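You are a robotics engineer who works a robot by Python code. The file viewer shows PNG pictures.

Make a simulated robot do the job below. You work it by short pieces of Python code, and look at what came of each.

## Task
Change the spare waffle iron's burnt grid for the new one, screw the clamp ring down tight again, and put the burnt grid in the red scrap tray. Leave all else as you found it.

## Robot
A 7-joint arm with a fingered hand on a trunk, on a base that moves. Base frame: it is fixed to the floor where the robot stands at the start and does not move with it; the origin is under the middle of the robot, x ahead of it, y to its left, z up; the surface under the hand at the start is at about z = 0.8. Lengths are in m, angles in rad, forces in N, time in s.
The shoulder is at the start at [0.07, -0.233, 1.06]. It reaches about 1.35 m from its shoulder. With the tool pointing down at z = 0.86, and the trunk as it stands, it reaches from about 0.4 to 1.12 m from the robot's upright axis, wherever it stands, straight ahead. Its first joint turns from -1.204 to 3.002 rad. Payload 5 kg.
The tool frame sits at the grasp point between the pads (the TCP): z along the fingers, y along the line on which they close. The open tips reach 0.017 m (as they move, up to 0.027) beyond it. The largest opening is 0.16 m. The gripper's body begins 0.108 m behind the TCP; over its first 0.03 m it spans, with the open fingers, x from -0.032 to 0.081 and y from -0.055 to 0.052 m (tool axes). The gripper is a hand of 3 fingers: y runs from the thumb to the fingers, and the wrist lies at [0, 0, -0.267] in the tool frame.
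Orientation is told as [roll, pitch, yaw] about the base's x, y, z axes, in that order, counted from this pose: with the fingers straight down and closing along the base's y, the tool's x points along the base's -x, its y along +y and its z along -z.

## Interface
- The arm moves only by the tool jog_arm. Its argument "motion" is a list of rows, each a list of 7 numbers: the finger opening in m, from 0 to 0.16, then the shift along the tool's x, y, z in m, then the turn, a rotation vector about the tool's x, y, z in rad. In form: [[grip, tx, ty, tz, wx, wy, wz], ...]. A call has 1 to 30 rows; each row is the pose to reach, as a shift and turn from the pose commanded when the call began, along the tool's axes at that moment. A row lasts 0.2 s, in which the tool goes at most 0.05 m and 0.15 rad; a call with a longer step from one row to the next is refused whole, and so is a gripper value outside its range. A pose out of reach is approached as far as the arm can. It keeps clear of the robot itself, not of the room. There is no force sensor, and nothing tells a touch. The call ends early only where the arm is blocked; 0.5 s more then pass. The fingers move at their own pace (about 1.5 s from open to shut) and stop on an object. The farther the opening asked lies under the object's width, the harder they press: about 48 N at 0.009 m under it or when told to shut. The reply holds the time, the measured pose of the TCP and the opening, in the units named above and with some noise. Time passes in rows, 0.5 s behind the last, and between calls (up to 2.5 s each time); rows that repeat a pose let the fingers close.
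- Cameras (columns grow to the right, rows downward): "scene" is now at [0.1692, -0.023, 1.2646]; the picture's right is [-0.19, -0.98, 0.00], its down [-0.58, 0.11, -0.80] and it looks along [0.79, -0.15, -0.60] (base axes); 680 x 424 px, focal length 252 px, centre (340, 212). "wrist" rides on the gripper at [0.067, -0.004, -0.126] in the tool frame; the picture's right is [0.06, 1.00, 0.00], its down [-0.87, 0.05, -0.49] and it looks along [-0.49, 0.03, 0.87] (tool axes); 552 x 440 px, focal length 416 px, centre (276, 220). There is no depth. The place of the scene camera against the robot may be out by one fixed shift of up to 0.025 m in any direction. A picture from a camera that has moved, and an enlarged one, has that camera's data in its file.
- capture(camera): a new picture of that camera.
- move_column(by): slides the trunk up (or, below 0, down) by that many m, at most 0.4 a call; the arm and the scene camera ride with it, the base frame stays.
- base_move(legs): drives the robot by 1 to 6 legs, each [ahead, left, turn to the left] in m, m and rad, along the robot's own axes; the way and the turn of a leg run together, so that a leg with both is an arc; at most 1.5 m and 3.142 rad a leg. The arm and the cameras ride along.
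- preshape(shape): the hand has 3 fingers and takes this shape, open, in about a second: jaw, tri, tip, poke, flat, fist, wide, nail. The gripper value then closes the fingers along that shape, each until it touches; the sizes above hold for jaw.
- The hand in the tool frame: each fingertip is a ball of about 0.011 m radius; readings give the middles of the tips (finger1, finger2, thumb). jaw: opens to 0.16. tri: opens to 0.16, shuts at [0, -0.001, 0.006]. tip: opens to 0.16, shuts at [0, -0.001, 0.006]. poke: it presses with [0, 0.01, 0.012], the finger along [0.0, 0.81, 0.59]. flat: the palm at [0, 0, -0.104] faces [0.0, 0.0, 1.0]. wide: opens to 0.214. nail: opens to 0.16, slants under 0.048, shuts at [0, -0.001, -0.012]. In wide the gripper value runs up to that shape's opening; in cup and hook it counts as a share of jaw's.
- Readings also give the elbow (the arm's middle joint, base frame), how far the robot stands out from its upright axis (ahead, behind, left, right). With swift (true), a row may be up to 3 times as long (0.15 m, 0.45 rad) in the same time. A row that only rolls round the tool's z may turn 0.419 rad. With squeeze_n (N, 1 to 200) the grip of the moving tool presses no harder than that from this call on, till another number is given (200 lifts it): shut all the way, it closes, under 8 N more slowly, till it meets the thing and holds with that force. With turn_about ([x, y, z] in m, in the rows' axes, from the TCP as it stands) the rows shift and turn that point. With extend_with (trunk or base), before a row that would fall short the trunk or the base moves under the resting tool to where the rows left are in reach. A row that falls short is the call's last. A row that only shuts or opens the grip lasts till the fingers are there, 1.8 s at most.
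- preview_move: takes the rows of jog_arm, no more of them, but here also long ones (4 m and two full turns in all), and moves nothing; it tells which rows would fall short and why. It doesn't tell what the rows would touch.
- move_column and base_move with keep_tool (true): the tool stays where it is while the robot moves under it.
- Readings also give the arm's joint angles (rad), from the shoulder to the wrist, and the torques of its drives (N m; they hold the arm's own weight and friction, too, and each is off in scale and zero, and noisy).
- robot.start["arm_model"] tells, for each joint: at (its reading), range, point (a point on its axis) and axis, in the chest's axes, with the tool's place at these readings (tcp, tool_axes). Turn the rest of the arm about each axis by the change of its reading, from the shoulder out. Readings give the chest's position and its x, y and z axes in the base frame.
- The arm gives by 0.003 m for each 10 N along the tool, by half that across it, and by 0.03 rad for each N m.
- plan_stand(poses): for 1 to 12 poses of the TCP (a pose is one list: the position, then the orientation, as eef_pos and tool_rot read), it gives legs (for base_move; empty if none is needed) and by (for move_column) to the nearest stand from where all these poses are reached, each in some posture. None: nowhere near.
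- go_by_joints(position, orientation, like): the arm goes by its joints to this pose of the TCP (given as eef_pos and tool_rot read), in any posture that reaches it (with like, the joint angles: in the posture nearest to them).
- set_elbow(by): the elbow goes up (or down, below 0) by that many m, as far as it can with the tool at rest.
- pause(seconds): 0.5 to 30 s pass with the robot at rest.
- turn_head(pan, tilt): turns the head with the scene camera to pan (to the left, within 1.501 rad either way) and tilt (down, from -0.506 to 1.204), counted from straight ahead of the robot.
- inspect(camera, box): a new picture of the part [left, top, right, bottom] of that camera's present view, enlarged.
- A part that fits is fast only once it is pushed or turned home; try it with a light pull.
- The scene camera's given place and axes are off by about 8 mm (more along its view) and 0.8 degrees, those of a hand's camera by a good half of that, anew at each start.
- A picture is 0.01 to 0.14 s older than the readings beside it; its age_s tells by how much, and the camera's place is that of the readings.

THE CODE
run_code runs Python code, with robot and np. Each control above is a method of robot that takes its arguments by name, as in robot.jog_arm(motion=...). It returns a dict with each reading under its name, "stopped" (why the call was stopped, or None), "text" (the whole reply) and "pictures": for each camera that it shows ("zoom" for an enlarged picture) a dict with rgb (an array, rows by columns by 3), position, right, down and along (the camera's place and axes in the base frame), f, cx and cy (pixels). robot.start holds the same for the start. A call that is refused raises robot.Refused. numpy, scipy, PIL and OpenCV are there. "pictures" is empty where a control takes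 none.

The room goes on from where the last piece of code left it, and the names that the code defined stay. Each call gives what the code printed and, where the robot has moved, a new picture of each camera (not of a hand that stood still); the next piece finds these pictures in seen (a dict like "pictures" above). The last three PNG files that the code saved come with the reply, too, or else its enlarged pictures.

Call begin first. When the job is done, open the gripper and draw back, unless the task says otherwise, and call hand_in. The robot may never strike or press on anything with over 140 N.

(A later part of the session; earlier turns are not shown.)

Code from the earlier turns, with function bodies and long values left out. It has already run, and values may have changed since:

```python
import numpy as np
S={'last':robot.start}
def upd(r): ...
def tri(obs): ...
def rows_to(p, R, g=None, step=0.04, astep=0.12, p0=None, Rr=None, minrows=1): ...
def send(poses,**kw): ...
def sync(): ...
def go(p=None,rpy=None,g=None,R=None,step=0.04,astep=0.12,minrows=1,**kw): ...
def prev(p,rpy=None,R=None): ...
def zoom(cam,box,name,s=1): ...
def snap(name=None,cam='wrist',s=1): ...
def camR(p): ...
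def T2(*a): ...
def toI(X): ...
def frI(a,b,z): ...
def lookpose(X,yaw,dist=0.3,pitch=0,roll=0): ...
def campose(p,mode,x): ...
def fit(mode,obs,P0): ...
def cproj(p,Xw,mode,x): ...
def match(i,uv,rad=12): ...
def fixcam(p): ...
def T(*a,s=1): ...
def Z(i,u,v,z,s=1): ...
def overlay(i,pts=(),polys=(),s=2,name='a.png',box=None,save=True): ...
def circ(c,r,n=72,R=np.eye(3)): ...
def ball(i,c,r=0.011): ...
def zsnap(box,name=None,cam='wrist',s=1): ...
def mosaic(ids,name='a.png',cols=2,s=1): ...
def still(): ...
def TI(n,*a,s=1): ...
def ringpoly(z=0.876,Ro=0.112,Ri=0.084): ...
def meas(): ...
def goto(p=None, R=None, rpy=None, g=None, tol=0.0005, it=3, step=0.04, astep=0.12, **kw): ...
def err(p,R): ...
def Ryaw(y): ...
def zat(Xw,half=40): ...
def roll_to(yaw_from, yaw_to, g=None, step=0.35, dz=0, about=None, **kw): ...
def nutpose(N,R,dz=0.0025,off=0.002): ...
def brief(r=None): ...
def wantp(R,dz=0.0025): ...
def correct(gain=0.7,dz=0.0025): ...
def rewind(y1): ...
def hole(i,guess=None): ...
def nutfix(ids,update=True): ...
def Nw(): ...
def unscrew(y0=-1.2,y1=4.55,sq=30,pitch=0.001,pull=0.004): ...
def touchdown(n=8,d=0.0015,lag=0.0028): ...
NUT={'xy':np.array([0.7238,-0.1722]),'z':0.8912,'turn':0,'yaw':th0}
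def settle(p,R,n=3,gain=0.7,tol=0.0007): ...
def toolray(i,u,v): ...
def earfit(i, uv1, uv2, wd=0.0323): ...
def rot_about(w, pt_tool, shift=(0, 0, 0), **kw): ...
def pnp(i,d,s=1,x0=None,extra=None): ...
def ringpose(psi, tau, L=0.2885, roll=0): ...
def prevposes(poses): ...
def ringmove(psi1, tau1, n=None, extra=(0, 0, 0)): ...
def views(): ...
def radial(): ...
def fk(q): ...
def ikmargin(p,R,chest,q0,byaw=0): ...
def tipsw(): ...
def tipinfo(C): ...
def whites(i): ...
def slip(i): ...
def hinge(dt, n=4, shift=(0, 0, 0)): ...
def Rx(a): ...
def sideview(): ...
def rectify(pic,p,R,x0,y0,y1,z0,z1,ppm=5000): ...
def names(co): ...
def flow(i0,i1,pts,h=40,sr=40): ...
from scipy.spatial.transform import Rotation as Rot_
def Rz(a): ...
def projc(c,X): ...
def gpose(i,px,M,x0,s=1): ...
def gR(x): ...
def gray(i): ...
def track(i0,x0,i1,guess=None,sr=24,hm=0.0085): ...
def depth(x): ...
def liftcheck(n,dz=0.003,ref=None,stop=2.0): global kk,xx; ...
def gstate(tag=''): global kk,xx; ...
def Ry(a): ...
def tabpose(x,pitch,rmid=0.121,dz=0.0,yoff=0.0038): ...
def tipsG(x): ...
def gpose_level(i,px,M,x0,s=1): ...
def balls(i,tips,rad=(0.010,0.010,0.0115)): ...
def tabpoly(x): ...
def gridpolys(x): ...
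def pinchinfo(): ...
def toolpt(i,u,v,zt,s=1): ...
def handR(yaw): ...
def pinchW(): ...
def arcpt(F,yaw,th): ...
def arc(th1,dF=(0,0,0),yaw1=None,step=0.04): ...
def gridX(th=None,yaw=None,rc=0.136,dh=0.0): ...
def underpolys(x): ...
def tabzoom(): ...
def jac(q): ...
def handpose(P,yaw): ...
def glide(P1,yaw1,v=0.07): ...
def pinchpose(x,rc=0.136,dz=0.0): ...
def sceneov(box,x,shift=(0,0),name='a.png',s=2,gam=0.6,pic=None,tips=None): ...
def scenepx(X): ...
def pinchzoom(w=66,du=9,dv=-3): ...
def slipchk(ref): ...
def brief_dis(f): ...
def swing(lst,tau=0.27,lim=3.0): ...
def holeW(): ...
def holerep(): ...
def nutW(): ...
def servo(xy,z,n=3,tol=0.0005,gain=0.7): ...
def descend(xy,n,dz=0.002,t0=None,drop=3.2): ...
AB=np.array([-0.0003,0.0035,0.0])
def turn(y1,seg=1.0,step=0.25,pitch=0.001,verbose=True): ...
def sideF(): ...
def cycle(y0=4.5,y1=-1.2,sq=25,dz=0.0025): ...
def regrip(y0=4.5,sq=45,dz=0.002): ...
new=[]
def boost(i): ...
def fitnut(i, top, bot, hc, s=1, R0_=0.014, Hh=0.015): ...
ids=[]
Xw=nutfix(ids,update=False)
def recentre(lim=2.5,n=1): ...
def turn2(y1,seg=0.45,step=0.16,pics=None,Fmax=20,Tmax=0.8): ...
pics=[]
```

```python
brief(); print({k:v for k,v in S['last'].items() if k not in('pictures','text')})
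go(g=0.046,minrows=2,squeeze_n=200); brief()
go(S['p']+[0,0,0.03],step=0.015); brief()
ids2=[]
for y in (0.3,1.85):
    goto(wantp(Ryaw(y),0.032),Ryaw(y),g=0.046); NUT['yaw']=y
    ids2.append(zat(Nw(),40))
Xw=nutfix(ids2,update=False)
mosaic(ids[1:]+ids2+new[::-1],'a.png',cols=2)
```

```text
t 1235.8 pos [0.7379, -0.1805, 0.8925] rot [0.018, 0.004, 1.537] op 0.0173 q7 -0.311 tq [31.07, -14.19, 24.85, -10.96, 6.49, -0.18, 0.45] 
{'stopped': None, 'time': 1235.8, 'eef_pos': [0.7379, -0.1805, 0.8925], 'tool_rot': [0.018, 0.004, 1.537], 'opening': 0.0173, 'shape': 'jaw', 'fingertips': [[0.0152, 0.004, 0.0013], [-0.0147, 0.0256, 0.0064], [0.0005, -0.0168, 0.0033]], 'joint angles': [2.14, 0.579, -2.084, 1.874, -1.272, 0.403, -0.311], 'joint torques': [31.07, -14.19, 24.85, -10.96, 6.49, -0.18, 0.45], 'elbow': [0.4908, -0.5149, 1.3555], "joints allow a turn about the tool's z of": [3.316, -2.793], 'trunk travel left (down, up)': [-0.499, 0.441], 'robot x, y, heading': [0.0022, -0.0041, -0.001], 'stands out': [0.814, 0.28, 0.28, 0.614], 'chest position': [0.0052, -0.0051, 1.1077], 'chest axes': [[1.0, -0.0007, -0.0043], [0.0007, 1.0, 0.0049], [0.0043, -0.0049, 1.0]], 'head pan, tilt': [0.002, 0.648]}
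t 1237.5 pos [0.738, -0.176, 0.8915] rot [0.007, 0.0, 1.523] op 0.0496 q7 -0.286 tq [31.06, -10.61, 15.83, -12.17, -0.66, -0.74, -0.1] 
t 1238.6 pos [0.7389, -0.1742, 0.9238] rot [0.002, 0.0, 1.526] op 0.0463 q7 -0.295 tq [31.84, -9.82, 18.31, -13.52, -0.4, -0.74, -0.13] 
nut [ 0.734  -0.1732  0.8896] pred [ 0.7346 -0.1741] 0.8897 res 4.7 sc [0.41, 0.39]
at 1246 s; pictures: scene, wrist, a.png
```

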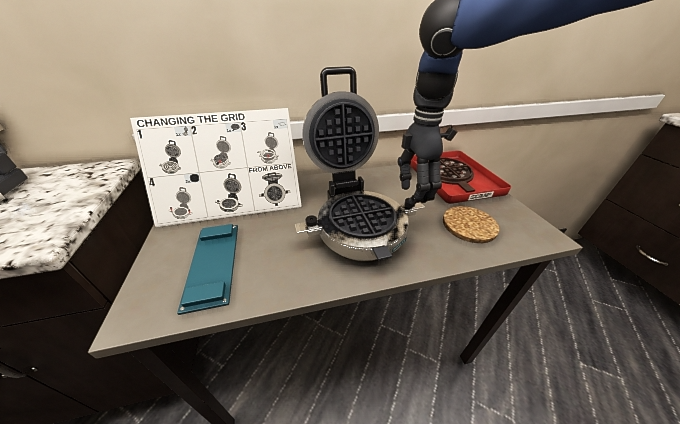

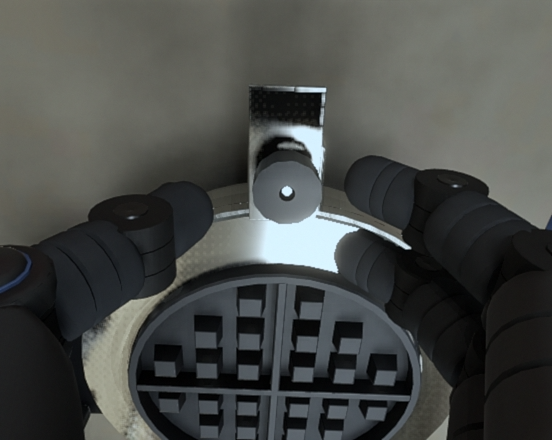

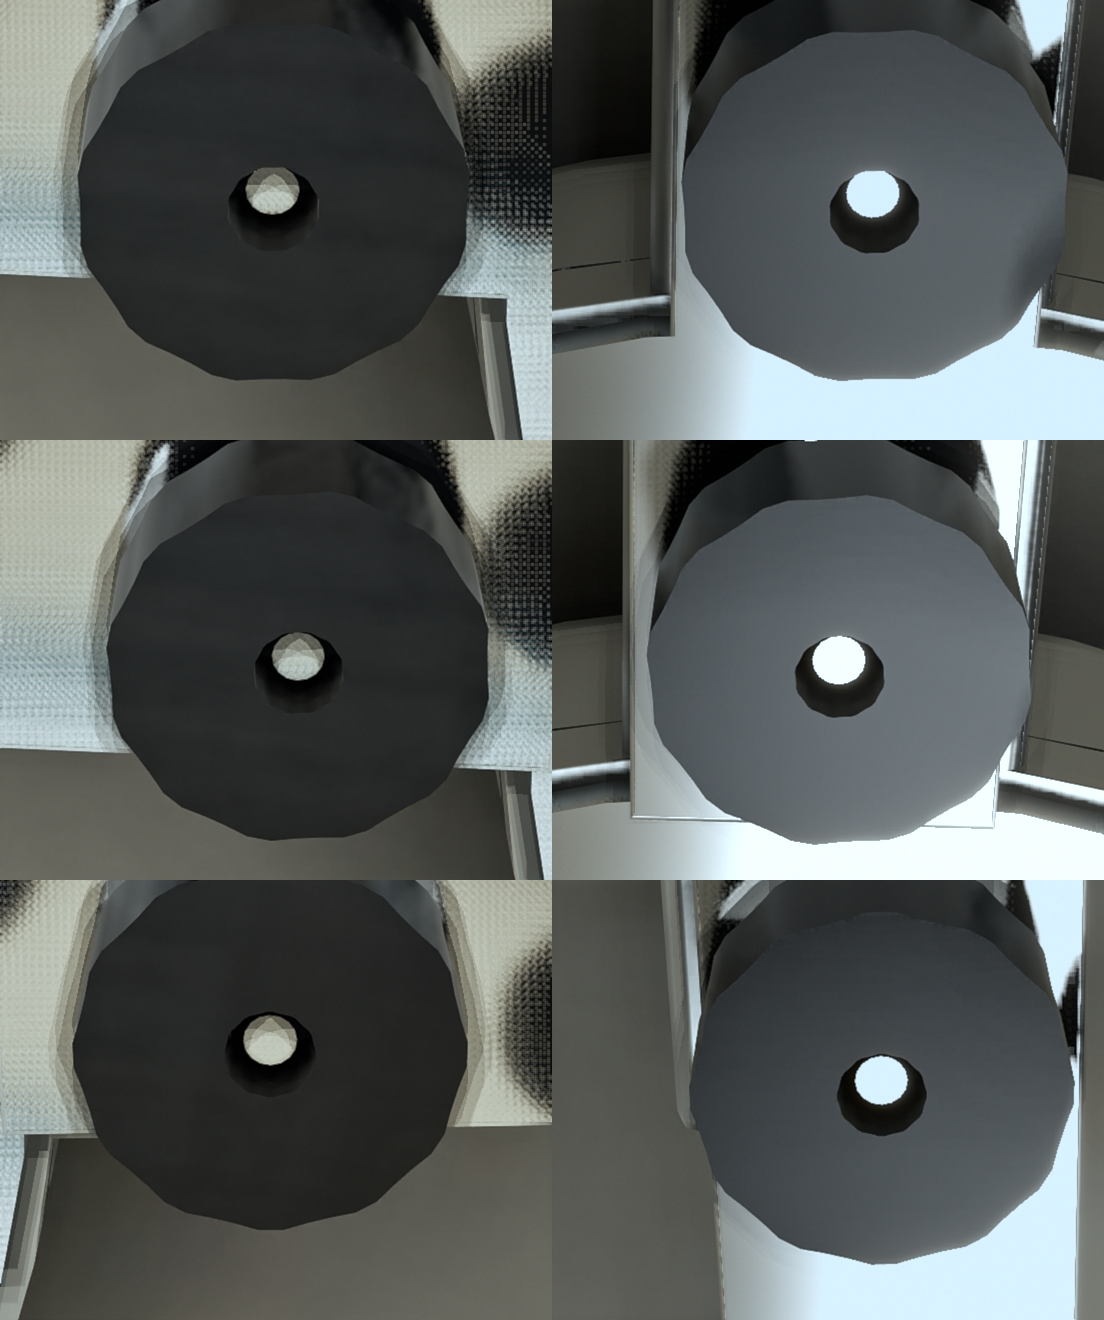

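```python
NUT['xy']=Xw[:2].copy()
goto([0.67,-0.23,0.99],Ryaw(1.85))
for sh in ('tri','tip'):
    r=robot.preshape(shape=sh); upd(r); S['g']=0.16
    print(sh,r['fingertips'])
    for g in (0.06,0.044,0.028,0.02):
        r=go(g=g,minrows=2); print('  ',g,r['opening'],r['fingertips'])
    snap(sh+'.png','wrist',1)
```

```text
tri [[0.0157, 0.0899, 0.0068], [-0.0145, 0.0888, 0.0064], [-0.0005, -0.0907, 0.0047]]
   0.06 0.0609 [[0.015, 0.04, 0.006], [-0.0149, 0.0408, 0.0061], [-0.0003, -0.0419, 0.0051]]
   0.044 0.0433 [[0.0156, 0.0322, 0.0056], [-0.0148, 0.0319, 0.0058], [-0.0005, -0.0343, 0.0053]]
   0.028 0.0283 [[0.0147, 0.0237, 0.0062], [-0.0152, 0.0241, 0.0056], [-0.0001, -0.0263, 0.005]]
   0.02 0.0208 [[0.0154, 0.0196, 0.006], [-0.0158, 0.0195, 0.006], [0.0004, -0.0219, 0.0048]]
tip [[0.0159, 0.0894, 0.0073], [-0.0146, 0.0887, 0.0065], [0.0003, -0.0904, 0.0053]]
   0.06 0.0599 [[0.0143, 0.0396, 0.0057], [-0.0151, 0.0401, 0.0054], [-0.0004, -0.0407, 0.0039]]
   0.044 0.0436 [[0.0148, 0.0323, 0.0058], [-0.015, 0.0316, 0.006], [-0.0002, -0.0341, 0.0045]]
   0.028 0.0284 [[0.0152, 0.0237, 0.0065], [-0.0151, 0.024, 0.0052], [0.0007, -0.0251, 0.0056]]
   0.02 0.021 [[0.0146, 0.0197, 0.006], [-0.015, 0.0198, 0.006], [-0.0001, -0.0218, 0.0041]]
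at 1262 s; pictures: scene, wrist, tri.png, tip.png
```

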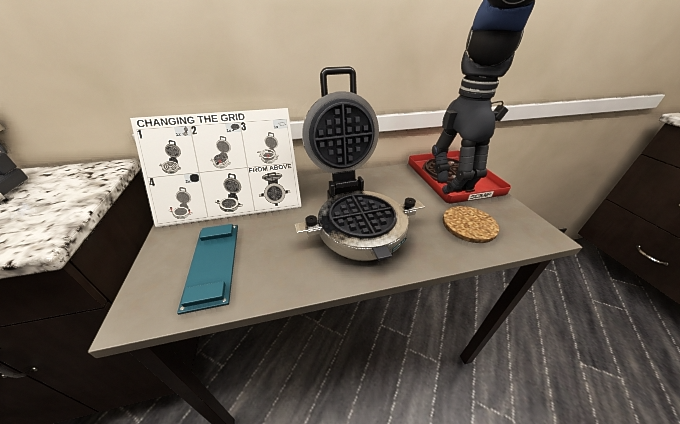

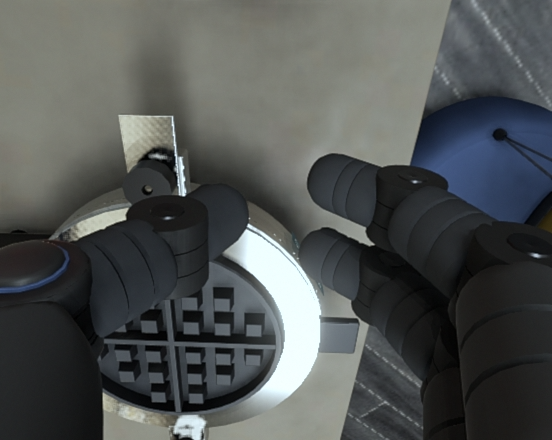

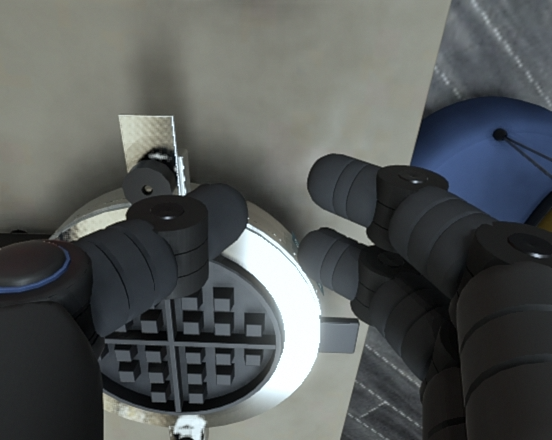

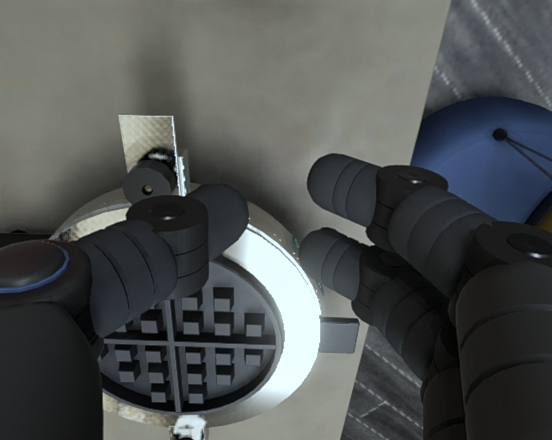

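```python
r=robot.preshape(shape='jaw'); upd(r); S['g']=0.16
go(g=0.044,minrows=2)
def firm(y=2.05,n=6,d=0.08,dz=0.002,g=0.011,Fmax=26,Tmax=1.1):
    R=Ryaw(y)
    goto(wantp(R,0.03),R,g=0.044); NUT['yaw']=y
    go(S['p']+[0,0,-0.03+dz+0.003],step=0.012); correct(dz=dz); print(correct(dz=dz)); brief()
    go(g=g,minrows=2,squeeze_n=45); print(recentre(n=2)); brief()
    pics=[zsnap([231,165,341,275])]
    for k in range(n):
        r=roll_to(y,y-d,about=AB,step=0.05); y-=d; NUT['yaw']=y
        pm,Rm=meas(); lag=Rot_.from_matrix(Rm@S['R'].T).as_rotvec()[2]; F=sideF(); tq=r['joint torques']
        print('  %.2f lag %.3f j7 %.2f j1 %.1f op %.4f'%(y,lag,tq[6],tq[0],r['opening']),'F',np.round(F),np.round(((pm+Rm@AB)[:2]-NUT['xy'])*1000,1),[t[1] for t in r['fingertips']])
        pics.append(zsnap([231,165,341,275]))
        if np.linalg.norm(F)>Fmax or abs(tq[6])>Tmax or r['stopped']: break
        recentre(lim=6)
    go(g=0.046,minrows=2,squeeze_n=200); go(S['p']+[0,0,0.03],step=0.015)
    return pics
goto(wantp(Ryaw(1.85),0.06),Ryaw(1.85))
pics=firm()
goto(wantp(Ryaw(1.85),0.032),Ryaw(1.85),g=0.046); NUT['yaw']=1.85
c1=zat(Nw(),40)
mosaic(pics,'a.png',cols=4,s=0.8); mosaic([ids2[1],c1],'b.png')
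```

```text
[ 0.0007  0.0018 -0.0019]
t 1271.7 pos [0.7365, -0.1737, 0.8936] rot [0.001, 0.004, 2.046] op 0.0439 q7 -0.768 tq [33.07, -10.76, 17.25, -15.03, -0.39, -0.49, 0.0] 
[ 0.30923052 -0.40324041]
t 1273.0 pos [0.7366, -0.1736, 0.8933] rot [0.001, 0.004, 2.048] op 0.0202 q7 -0.77 tq [31.81, -10.21, 17.8, -14.05, -0.43, -0.76, -0.04] 
  1.97 lag 0.002 j7 -0.02 j1 31.8 op 0.0187 F [-1. -4.] [-1.  -2.1] [0.0183, 0.0188, -0.0193]
  1.89 lag -0.001 j7 -0.12 j1 33.9 op 0.0175 F [-1. -3.] [0.1 0.1] [0.0183, 0.018, -0.0187]
  1.81 lag 0.006 j7 -0.12 j1 32.6 op 0.0175 F [-2. -0.] [0.  0.1] [0.0173, 0.018, -0.0181]
  1.73 lag 0.003 j7 0.01 j1 33.8 op 0.0175 F [-0. -1.] [0.2 0.2] [0.0173, 0.018, -0.0181]
  1.65 lag 0.000 j7 -0.06 j1 32.5 op 0.0176 F [-3. -5.] [-0.1 -0.5] [0.0173, 0.018, -0.0181]
  1.57 lag -0.002 j7 -0.11 j1 33.8 op 0.0175 F [-0. -1.] [ 0.2 -0.4] [0.0173, 0.018, -0.0181]
at 1284 s; pictures: scene, wrist, a.png, b.png
```

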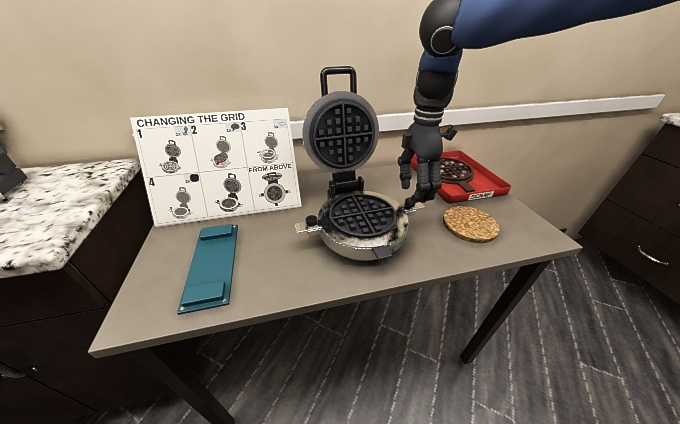

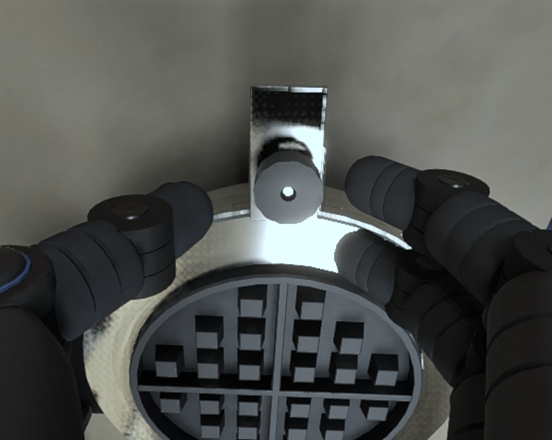

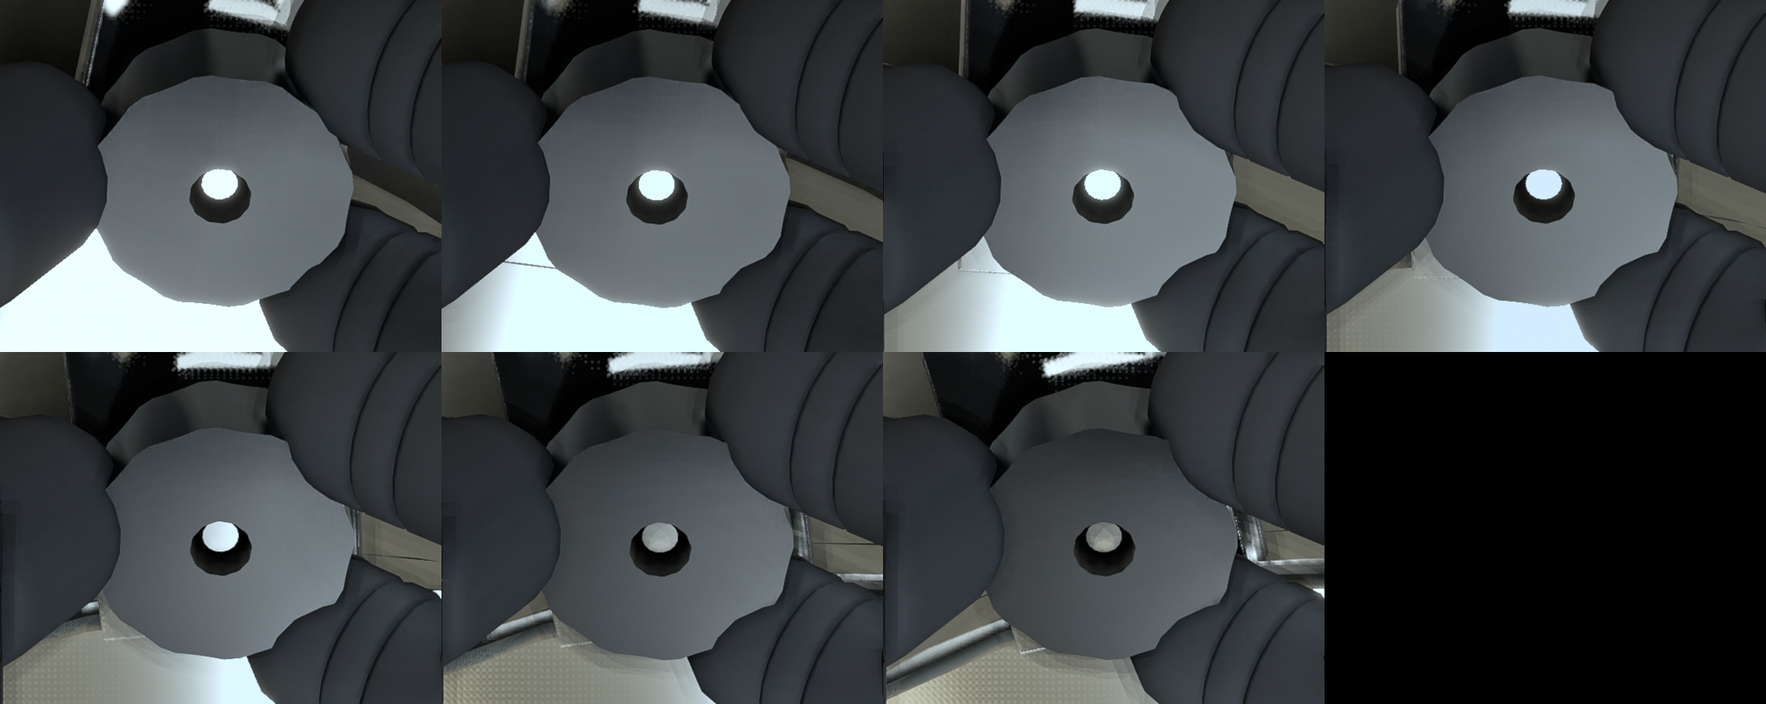

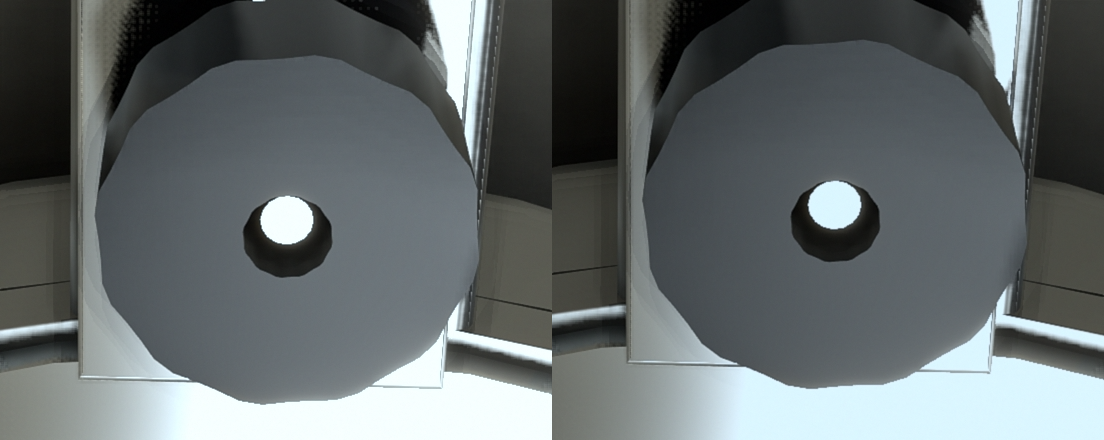

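```python
NUT['turn']+=0.48
def grab(y,dz=0.002,g=0.011):
    r=roll_to(NUT['yaw'],y,about=AB,step=0.35,g=0.044); NUT['yaw']=y
    goto(wantp(Ryaw(y),0.03),Ryaw(y),g=0.044)
    go(S['p']+[0,0,-0.03+dz+0.002],step=0.012); correct(dz=dz); correct(dz=dz); print(correct(dz=dz)); 
    go(g=g,minrows=2,squeeze_n=45); print(recentre(n=2)); brief()
grab(4.0)
pics=[zsnap([231,165,341,275])]
turn2(1.3,seg=0.25,step=0.125,pics=pics,Tmax=0.4,Fmax=16)
mosaic(pics,'a.png',cols=4,s=0.75)
```

```text
[ 0.0003 -0.0004 -0.0002]
[-0.24960339  0.22365072]
t 1290.9 pos [0.7312, -0.1715, 0.8919] rot [-0.006, 0.002, -2.283] op 0.0137 q7 -2.697 tq [30.85, -10.42, 14.15, -15.62, -0.28, -0.57, -0.1] 
  yaw 3.75 turns 3.76 lag -0.004 j7 -0.18 j1 31.4 z 0.8940 op 0.0130 F [ 2. -0.] [-0.6  0.3] 
  yaw 3.51 turns 3.80 lag -0.005 j7 -0.15 j1 32.1 z 0.8930 op 0.0130 F [2. 1.] [0.6 0.6] 
  yaw 3.26 turns 3.84 lag -0.003 j7 -0.04 j1 33.6 z 0.8926 op 0.0130 F [ 1. -0.] [ 0.2 -0.6] 
  yaw 3.02 turns 3.88 lag -0.001 j7 0.00 j1 30.0 z 0.8935 op 0.0126 F [-1. -1.] [0.2 0.7] 
  yaw 2.77 turns 3.92 lag 0.001 j7 0.01 j1 30.8 z 0.8929 op 0.0133 F [-0. -3.] [ 1.8 -0.1] 
  yaw 2.53 turns 3.96 lag -0.002 j7 0.02 j1 30.0 z 0.8916 op 0.0125 F [-2. -6.] [ 0.1 -1.6] 
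  yaw 2.28 turns 4.00 lag 0.002 j7 -0.03 j1 31.2 z 0.8925 op 0.0126 F [-1. -1.] [ 0.4 -0.2] 
  yaw 2.04 turns 4.04 lag 0.002 j7 0.14 j1 30.3 z 0.8915 op 0.0123 F [-1.  1.] [ 1.  -0.9] 
  yaw 1.79 turns 4.08 lag 0.004 j7 0.22 j1 29.3 z 0.8923 op 0.0120 F [-3.  2.] [0.9 0.8] 
  yaw 1.55 turns 4.12 lag 0.002 j7 0.03 j1 32.7 z 0.8933 op 0.0115 F [-1.  2.] [ 1.1 -0.4] 
  yaw 1.30 turns 4.16 lag -0.006 j7 -0.14 j1 31.8 z 0.8933 op 0.0119 F [1. 4.] [0.  0.7]
at 1303 s; pictures: scene, wrist, a.png
```

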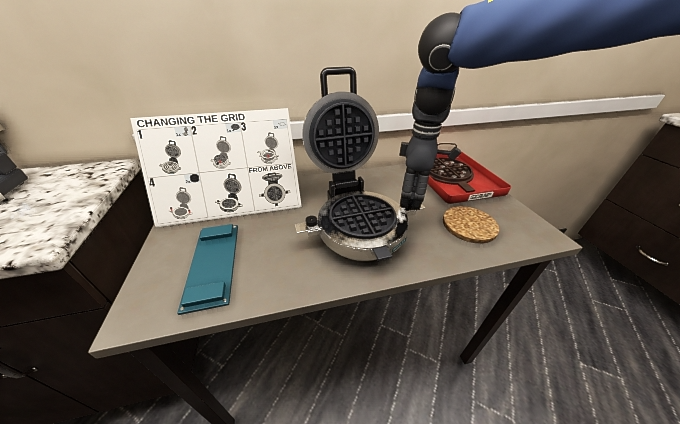

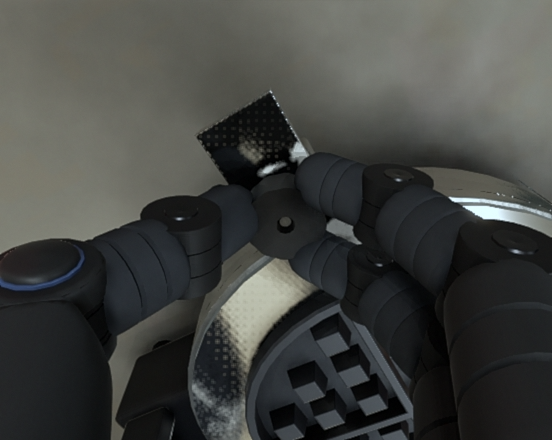

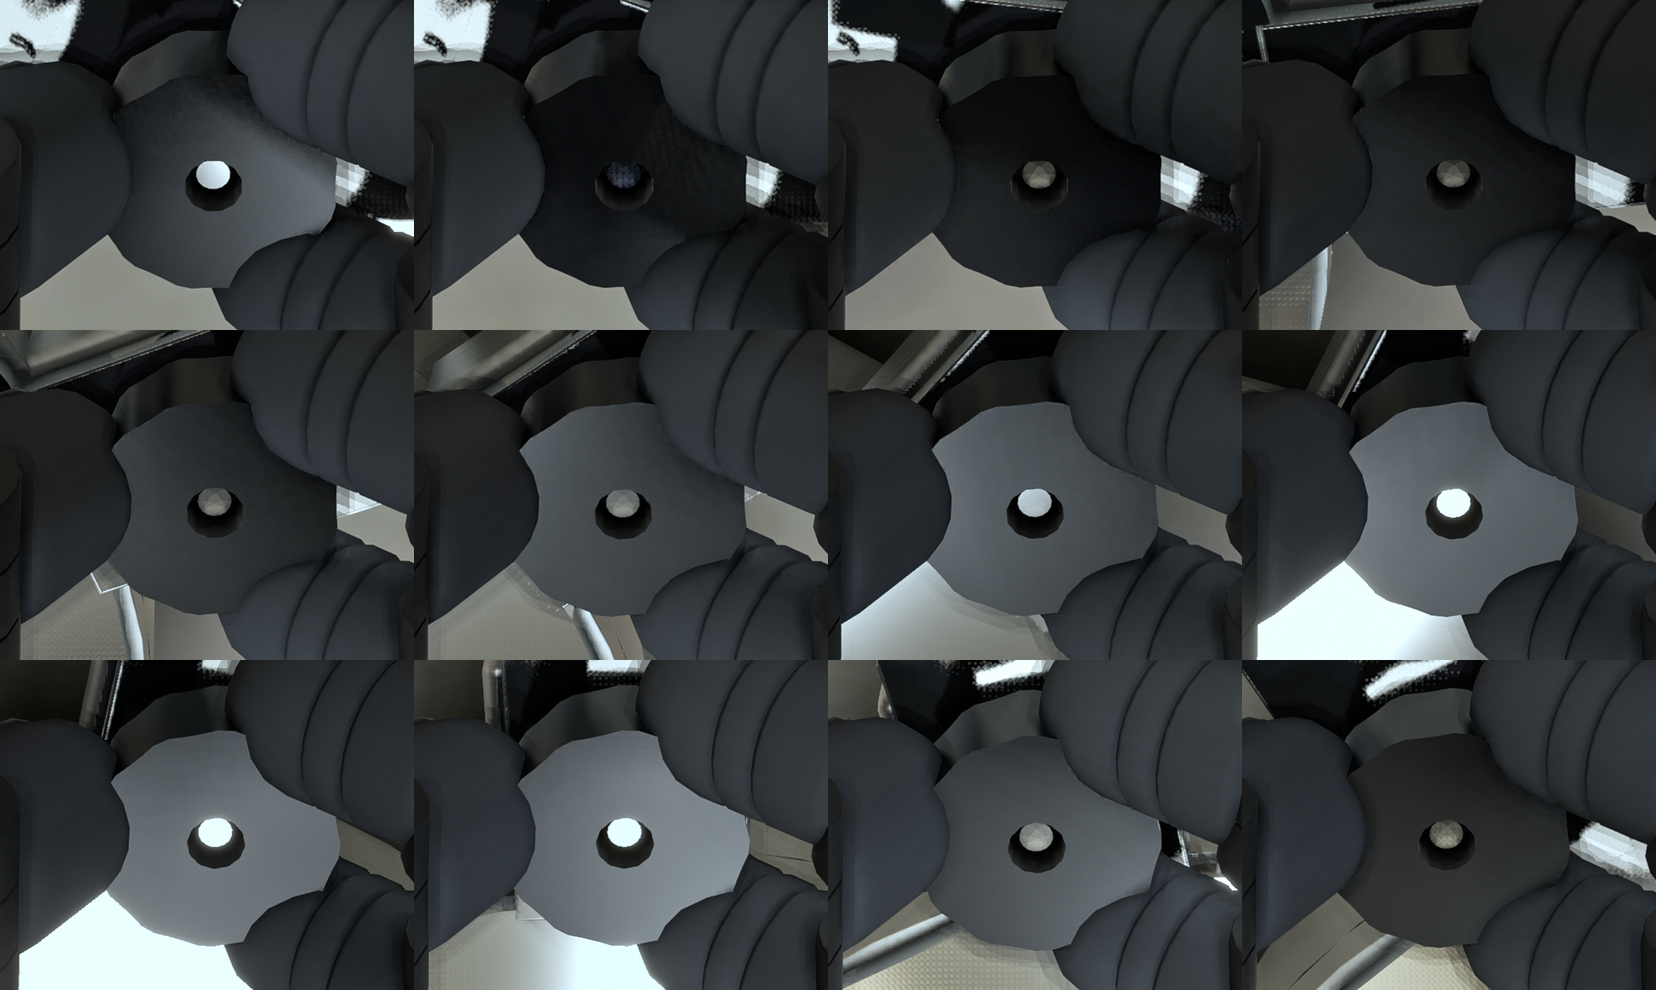

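```python
go(g=0.046,minrows=2,squeeze_n=200); go(S['p']+[0,0,0.03],step=0.015)
def firm(y=2.05,n=6,d=0.08,zt=0.8905,g=0.011,Fmax=26,Tmax=1.1):
    R=Ryaw(y); dz=zt-NUT['z']
    goto(wantp(R,0.03),R,g=0.044); NUT['yaw']=y
    go(S['p']+[0,0,-0.03+dz+0.003],step=0.012)
    for _ in range(4):
        e=correct(dz=dz,gain=0.6)
        if np.abs(e).max()<0.0006 or S['last']['joint torques'][0]<29: break
    print(e); brief()
    go(g=g,minrows=2,squeeze_n=45); print(recentre(n=2)); brief()
    pics=[zsnap([231,165,341,275])]
    for k in range(n):
        r=roll_to(y,y-d,about=AB,step=0.05); y-=d; NUT['yaw']=y
        pm,Rm=meas(); lag=Rot_.from_matrix(Rm@S['R'].T).as_rotvec()[2]; F=sideF(); tq=r['joint torques']
        print('  %.2f lag %.3f j7 %.2f j1 %.1f z %.4f op %.4f'%(y,lag,tq[6],tq[0],pm[2],r['opening']),'F',np.round(F),np.round(((pm+Rm@AB)[:2]-NUT['xy'])*1000,1),[t[1] for t in r['fingertips']])
        pics.append(zsnap([231,165,341,275]))
        if np.linalg.norm(F)>Fmax or abs(tq[6])>Tmax or r['stopped']: break
        recentre(lim=6)
    go(g=0.046,minrows=2,squeeze_n=200); go(S['p']+[0,0,0.03],step=0.015)
    return pics
def topview(y=1.85):
    goto(wantp(Ryaw(y),0.032),Ryaw(y),g=0.046); NUT['yaw']=y
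    return zat(Nw(),40)
c2=topview()
pics=firm()
c3=topview()
mosaic(pics,'a.png',cols=4,s=0.8); mosaic([c1,c2,c3],'b.png',cols=3)
```

```text
[ 0.0001 -0.0006 -0.    ]
t 1311.8 pos [0.7371, -0.1713, 0.8905] rot [0.002, 0.002, 2.048] op 0.0448 q7 -0.785 tq [32.24, -9.85, 18.19, -13.29, -0.18, -0.77, -0.11] 
[-1.12622367  0.66640154]
t 1313.5 pos [0.7377, -0.1719, 0.892] rot [0.004, 0.002, 2.05] op 0.017 q7 -0.785 tq [30.47, -10.33, 16.35, -12.75, -0.23, -0.31, -0.14] 
  1.97 lag 0.005 j7 0.27 j1 31.3 z 0.8921 op 0.0167 F [-0. -0.] [ 0.5 -0.1] [0.0189, 0.0162, -0.0167]
  1.89 lag 0.011 j7 0.26 j1 28.8 z 0.8920 op 0.0166 F [-1. -1.] [ 0.5 -0.1] [0.0189, 0.0162, -0.0167]
  1.81 lag 0.006 j7 0.22 j1 29.4 z 0.8915 op 0.0165 F [-0. -0.] [-0.3  0. ] [0.0189, 0.0162, -0.0167]
  1.73 lag 0.012 j7 0.26 j1 29.4 z 0.8915 op 0.0165 F [-0.  1.] [-0.2  0.1] [0.0189, 0.0162, -0.0167]
  1.65 lag 0.010 j7 0.18 j1 29.7 z 0.8915 op 0.0165 F [-0.  2.] [-0.1  0.1] [0.0189, 0.0162, -0.0167]
  1.57 lag 0.017 j7 0.20 j1 29.5 z 0.8929 op 0.0165 F [-0. -2.] [0.8 0.3] [0.0177, 0.0162, -0.0167]
at 1323 s; pictures: scene, wrist, a.png, b.png
```

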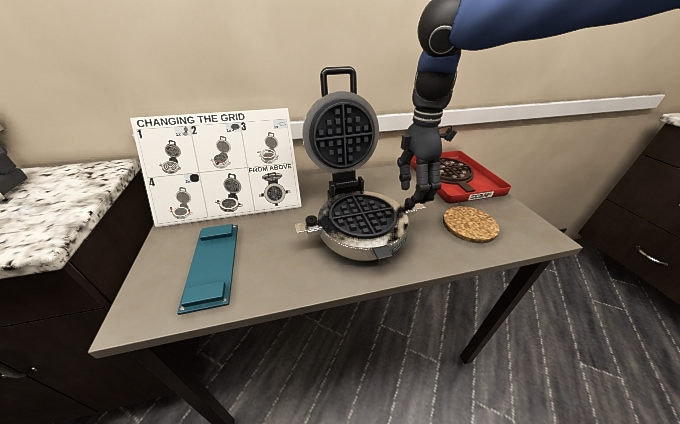

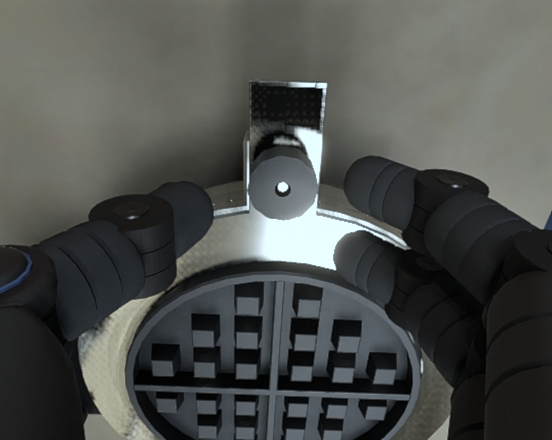

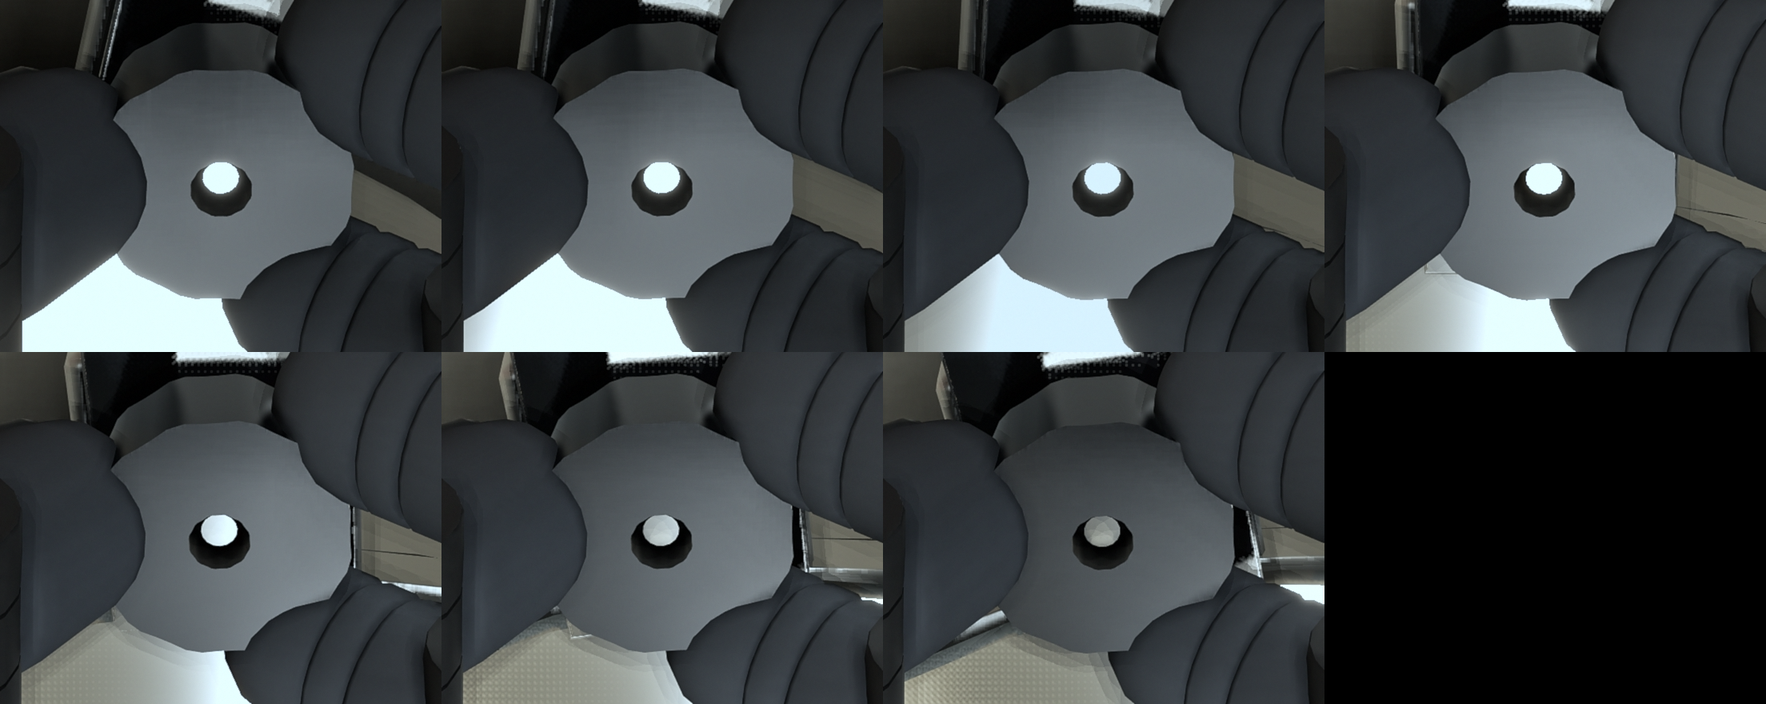

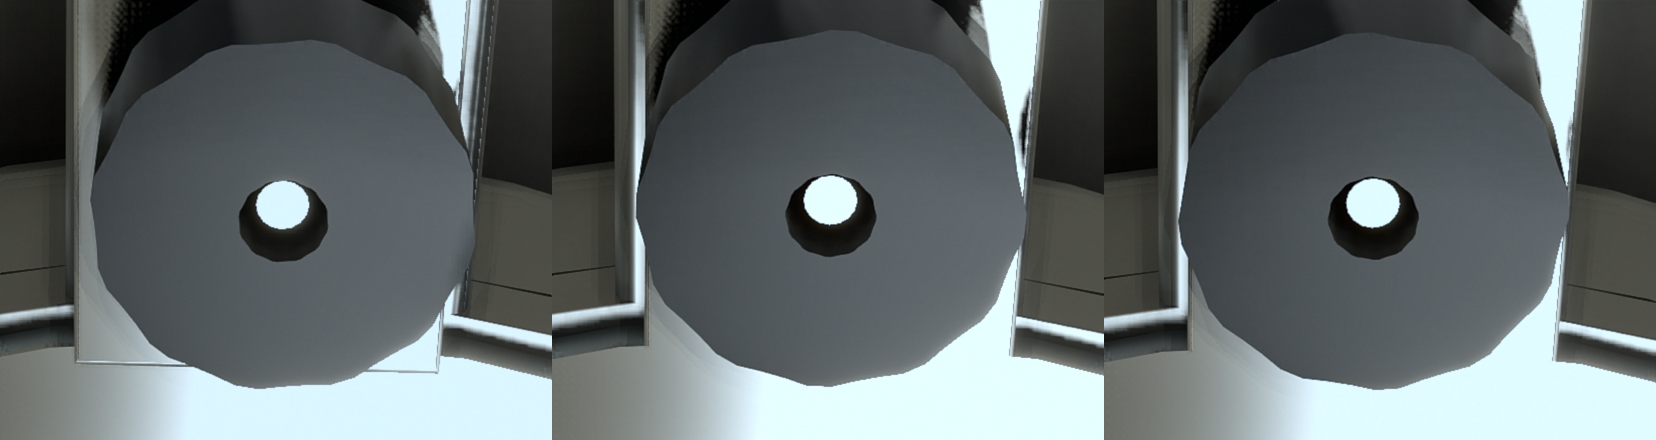

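```python
pics=firm(y=2.15,n=7)
c4=topview()
mosaic(pics,'a.png',cols=4,s=0.8); mosaic([c2,c3,c4],'b.png',cols=3)
```

```text
[ 0.0004 -0.     -0.0009]
t 1327.4 pos [0.7367, -0.1715, 0.8914] rot [-0.001, -0.002, 2.151] op 0.0451 q7 -0.88 tq [31.87, -11.33, 16.94, -14.58, -0.31, -0.57, -0.03] 
[ -4.35628979 -11.21681966]
t 1330.3 pos [0.7392, -0.1689, 0.8917] rot [-0.004, 0.006, 2.157] op 0.0145 q7 -0.883 tq [28.31, -7.42, 9.99, -12.16, -4.4, -0.41, -0.06] 
  2.07 lag 0.003 j7 0.12 j1 27.5 z 0.8937 op 0.0109 F [-6. -9.] [3.1 3.5] [0.0203, -0.0051, -0.0119]
  1.99 lag 0.008 j7 0.00 j1 27.6 z 0.8949 op 0.0122 F [-5. -5.] [2.7 3.5] [0.0208, -0.0037, -0.0149]
  1.91 lag 0.013 j7 0.16 j1 27.1 z 0.8945 op 0.0101 F [-5. -5.] [4. 3.] [0.0206, -0.0032, -0.0145]
  1.83 lag 0.012 j7 0.01 j1 27.1 z 0.8943 op 0.0076 F [-3.  0.] [3.9 3.6] [0.0206, -0.0032, -0.0162]
  1.75 lag 0.014 j7 0.34 j1 26.5 z 0.8943 op 0.0076 F [-4.  2.] [4.1 3.3] [0.0206, -0.0032, -0.0162]
  1.67 lag 0.012 j7 0.41 j1 26.1 z 0.8953 op 0.0075 F [-3.  2.] [3.5 3.7] [0.0206, -0.0044, -0.0162]
  1.59 lag 0.013 j7 -0.07 j1 26.8 z 0.8957 op 0.0076 F [-1.  1.] [3.4 4.1] [0.0229, -0.0029, -0.0162]
at 1343 s; pictures: scene, wrist, a.png, b.png
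```

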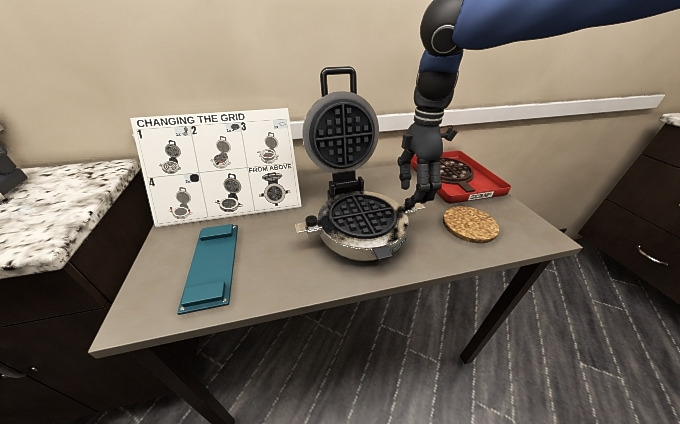

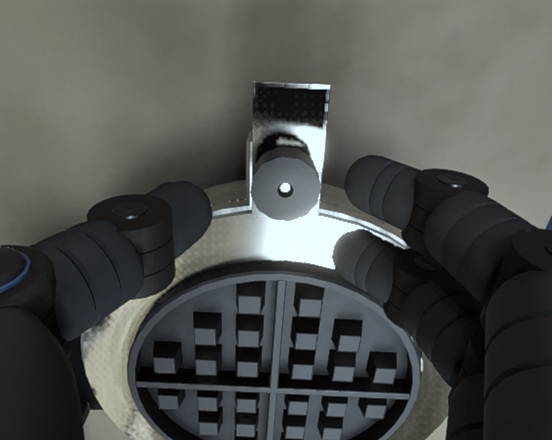

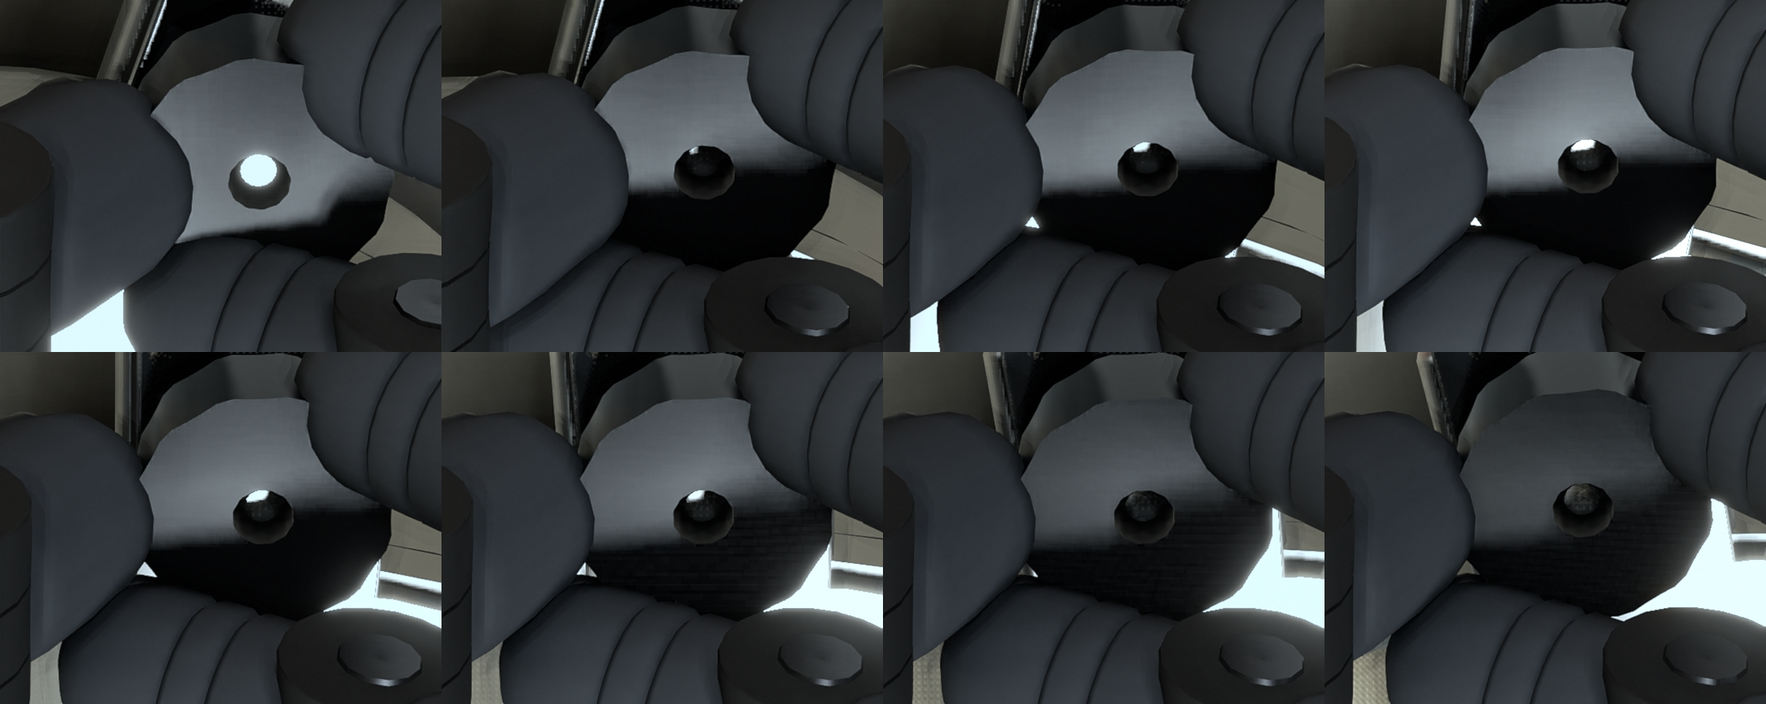

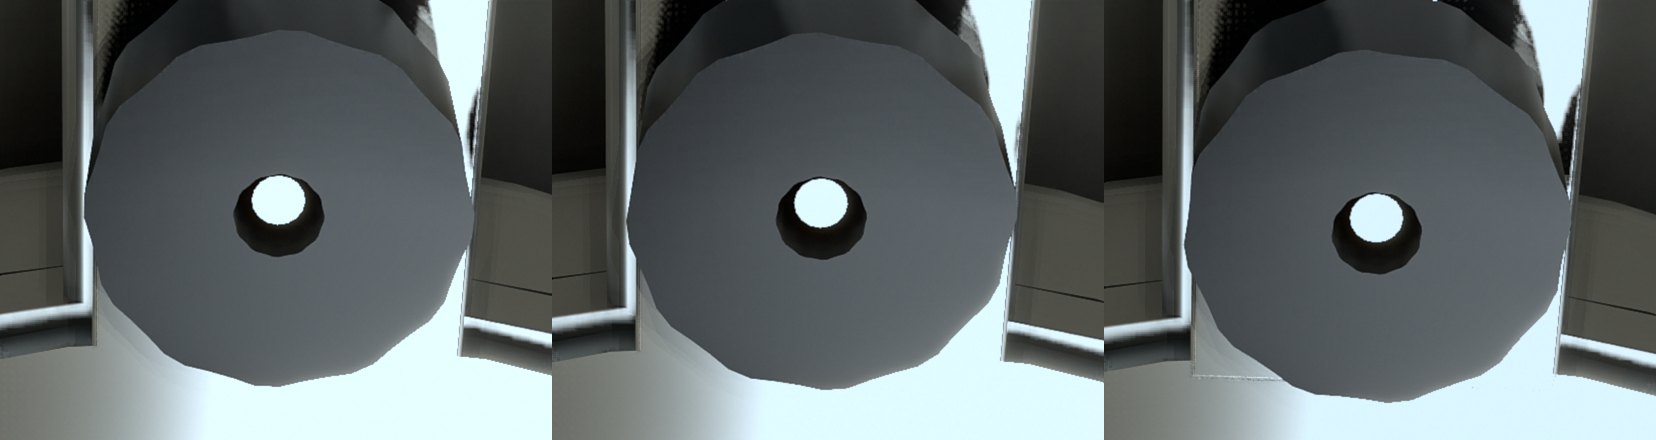

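```python
BOX=[231,165,341,275]
def holetool(zt=None):
    i=zsnap(BOX); h=hole(i); pm,Rm=meas()
    zt=pm[2]-NUT['z'] if zt is None else zt
    return toolpt(i,*h[0],zt),h,i
def vcentre(zt,n=5):
    for _ in range(n):
        ht,h,i=holetool(); pm,Rm=meas()
        e=Rm@np.array([ht[0]-AB[0],ht[1]-AB[1],0]); e[2]=zt-pm[2]
        print('   vc',np.round(e*1000,1),np.round(h[0]),round(float(h[1]),2),'j1',S['last']['joint torques'][0])
        if np.abs(e).max()<0.0007 or h[1]<0.15: break
        if S['last']['joint torques'][0]<29.3: e[2]=max(e[2],0)
        go(S['p']+0.6*np.clip(e,-0.003,0.003))
    return i
def firm(y=2.05,n=6,d=0.08,zt=0.8902,g=0.012,Fmax=22,Tmax=1.0,sq=40):
    R=Ryaw(y); dz=zt-NUT['z']
    goto(wantp(R,0.03),R,g=0.04); NUT['yaw']=y
    go(S['p']+[0,0,-0.03+dz+0.002],step=0.012)
    vcentre(zt)
    go(g=g,minrows=2,squeeze_n=12); F=recentre(n=2); print('soft',np.round(F,1),S['last']['opening'],S['last']['eef_pos'][2],[t[1] for t in S['last']['fingertips']])
    go(g=g,minrows=2,squeeze_n=sq); F=recentre(n=2); ft=[t[1] for t in S['last']['fingertips']]; print('hard',np.round(F,1),S['last']['opening'],S['last']['eef_pos'][2],ft)
    pics=[zsnap(BOX)]
    if abs(ft[0]-ft[1])<0.008:
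      for k in range(n):
        r=roll_to(y,y-d,about=AB,step=0.05); y-=d; NUT['yaw']=y
        pm,Rm=meas(); lag=Rot_.from_matrix(Rm@S['R'].T).as_rotvec()[2]; F=sideF(); tq=r['joint torques']
        print('  %.2f lag %.3f j7 %.2f j1 %.1f z %.4f op %.4f'%(y,lag,tq[6],tq[0],pm[2],r['opening']),'F',np.round(F),np.round(((pm+Rm@AB)[:2]-NUT['xy'])*1000,1),[t[1] for t in r['fingertips']])
        pics.append(zsnap(BOX))
        if np.linalg.norm(F)>Fmax or abs(tq[6])>Tmax or r['stopped']: break
        recentre(lim=6)
    go(g=0.046,minrows=2,squeeze_n=200); go(S['p']+[0,0,0.03],step=0.015)
    return pics
pics=firm(y=2.05,n=6)
c5=topview()
mosaic(pics,'a.png',cols=4,s=0.8); mosaic([c3,c4,c5],'b.png',cols=3)
```

```text
vc [-0.6 -0.1 -0.9] [279. 248.] 0.36 j1 32.61
   vc [-1.1 -0.3 -2.1] [285. 243.] 0.35 j1 31.95
   vc [-0.7  0.3  0.4] [278. 259.] 0.35 j1 32.27
soft [-0.8 -1.6] 0.0174 0.891 [0.0162, 0.0155, -0.0166]
hard [-1.6 -1.7] 0.0154 0.8906 [0.0136, 0.014, -0.0162]
  1.97 lag 0.003 j7 0.03 j1 26.7 z 0.8910 op 0.0130 F [-3. -3.] [-0.   0.1] [0.0136, 0.0151, -0.017]
  1.89 lag 0.001 j7 0.00 j1 27.0 z 0.8906 op 0.0129 F [-2. -2.] [-0.2 -0.9] [0.0136, 0.0158, -0.017]
  1.81 lag -0.001 j7 0.07 j1 28.0 z 0.8918 op 0.0118 F [-2. -2.] [-0.7 -1.9] [0.0147, 0.0161, -0.018]
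  1.73 lag 0.001 j7 -0.03 j1 27.8 z 0.8918 op 0.0126 F [-2. -2.] [-1.1 -1.6] [0.0163, 0.0168, -0.0203]
  1.65 lag 0.003 j7 -0.02 j1 29.9 z 0.8917 op 0.0125 F [-2. -1.] [-1.3 -1. ] [0.0136, 0.0155, -0.0154]
  1.57 lag 0.002 j7 0.11 j1 27.7 z 0.8920 op 0.0138 F [-2.  1.] [-1.1 -0.9] [0.016, 0.0171, -0.0182]
at 1358 s; pictures: scene, wrist, a.png, b.png
```

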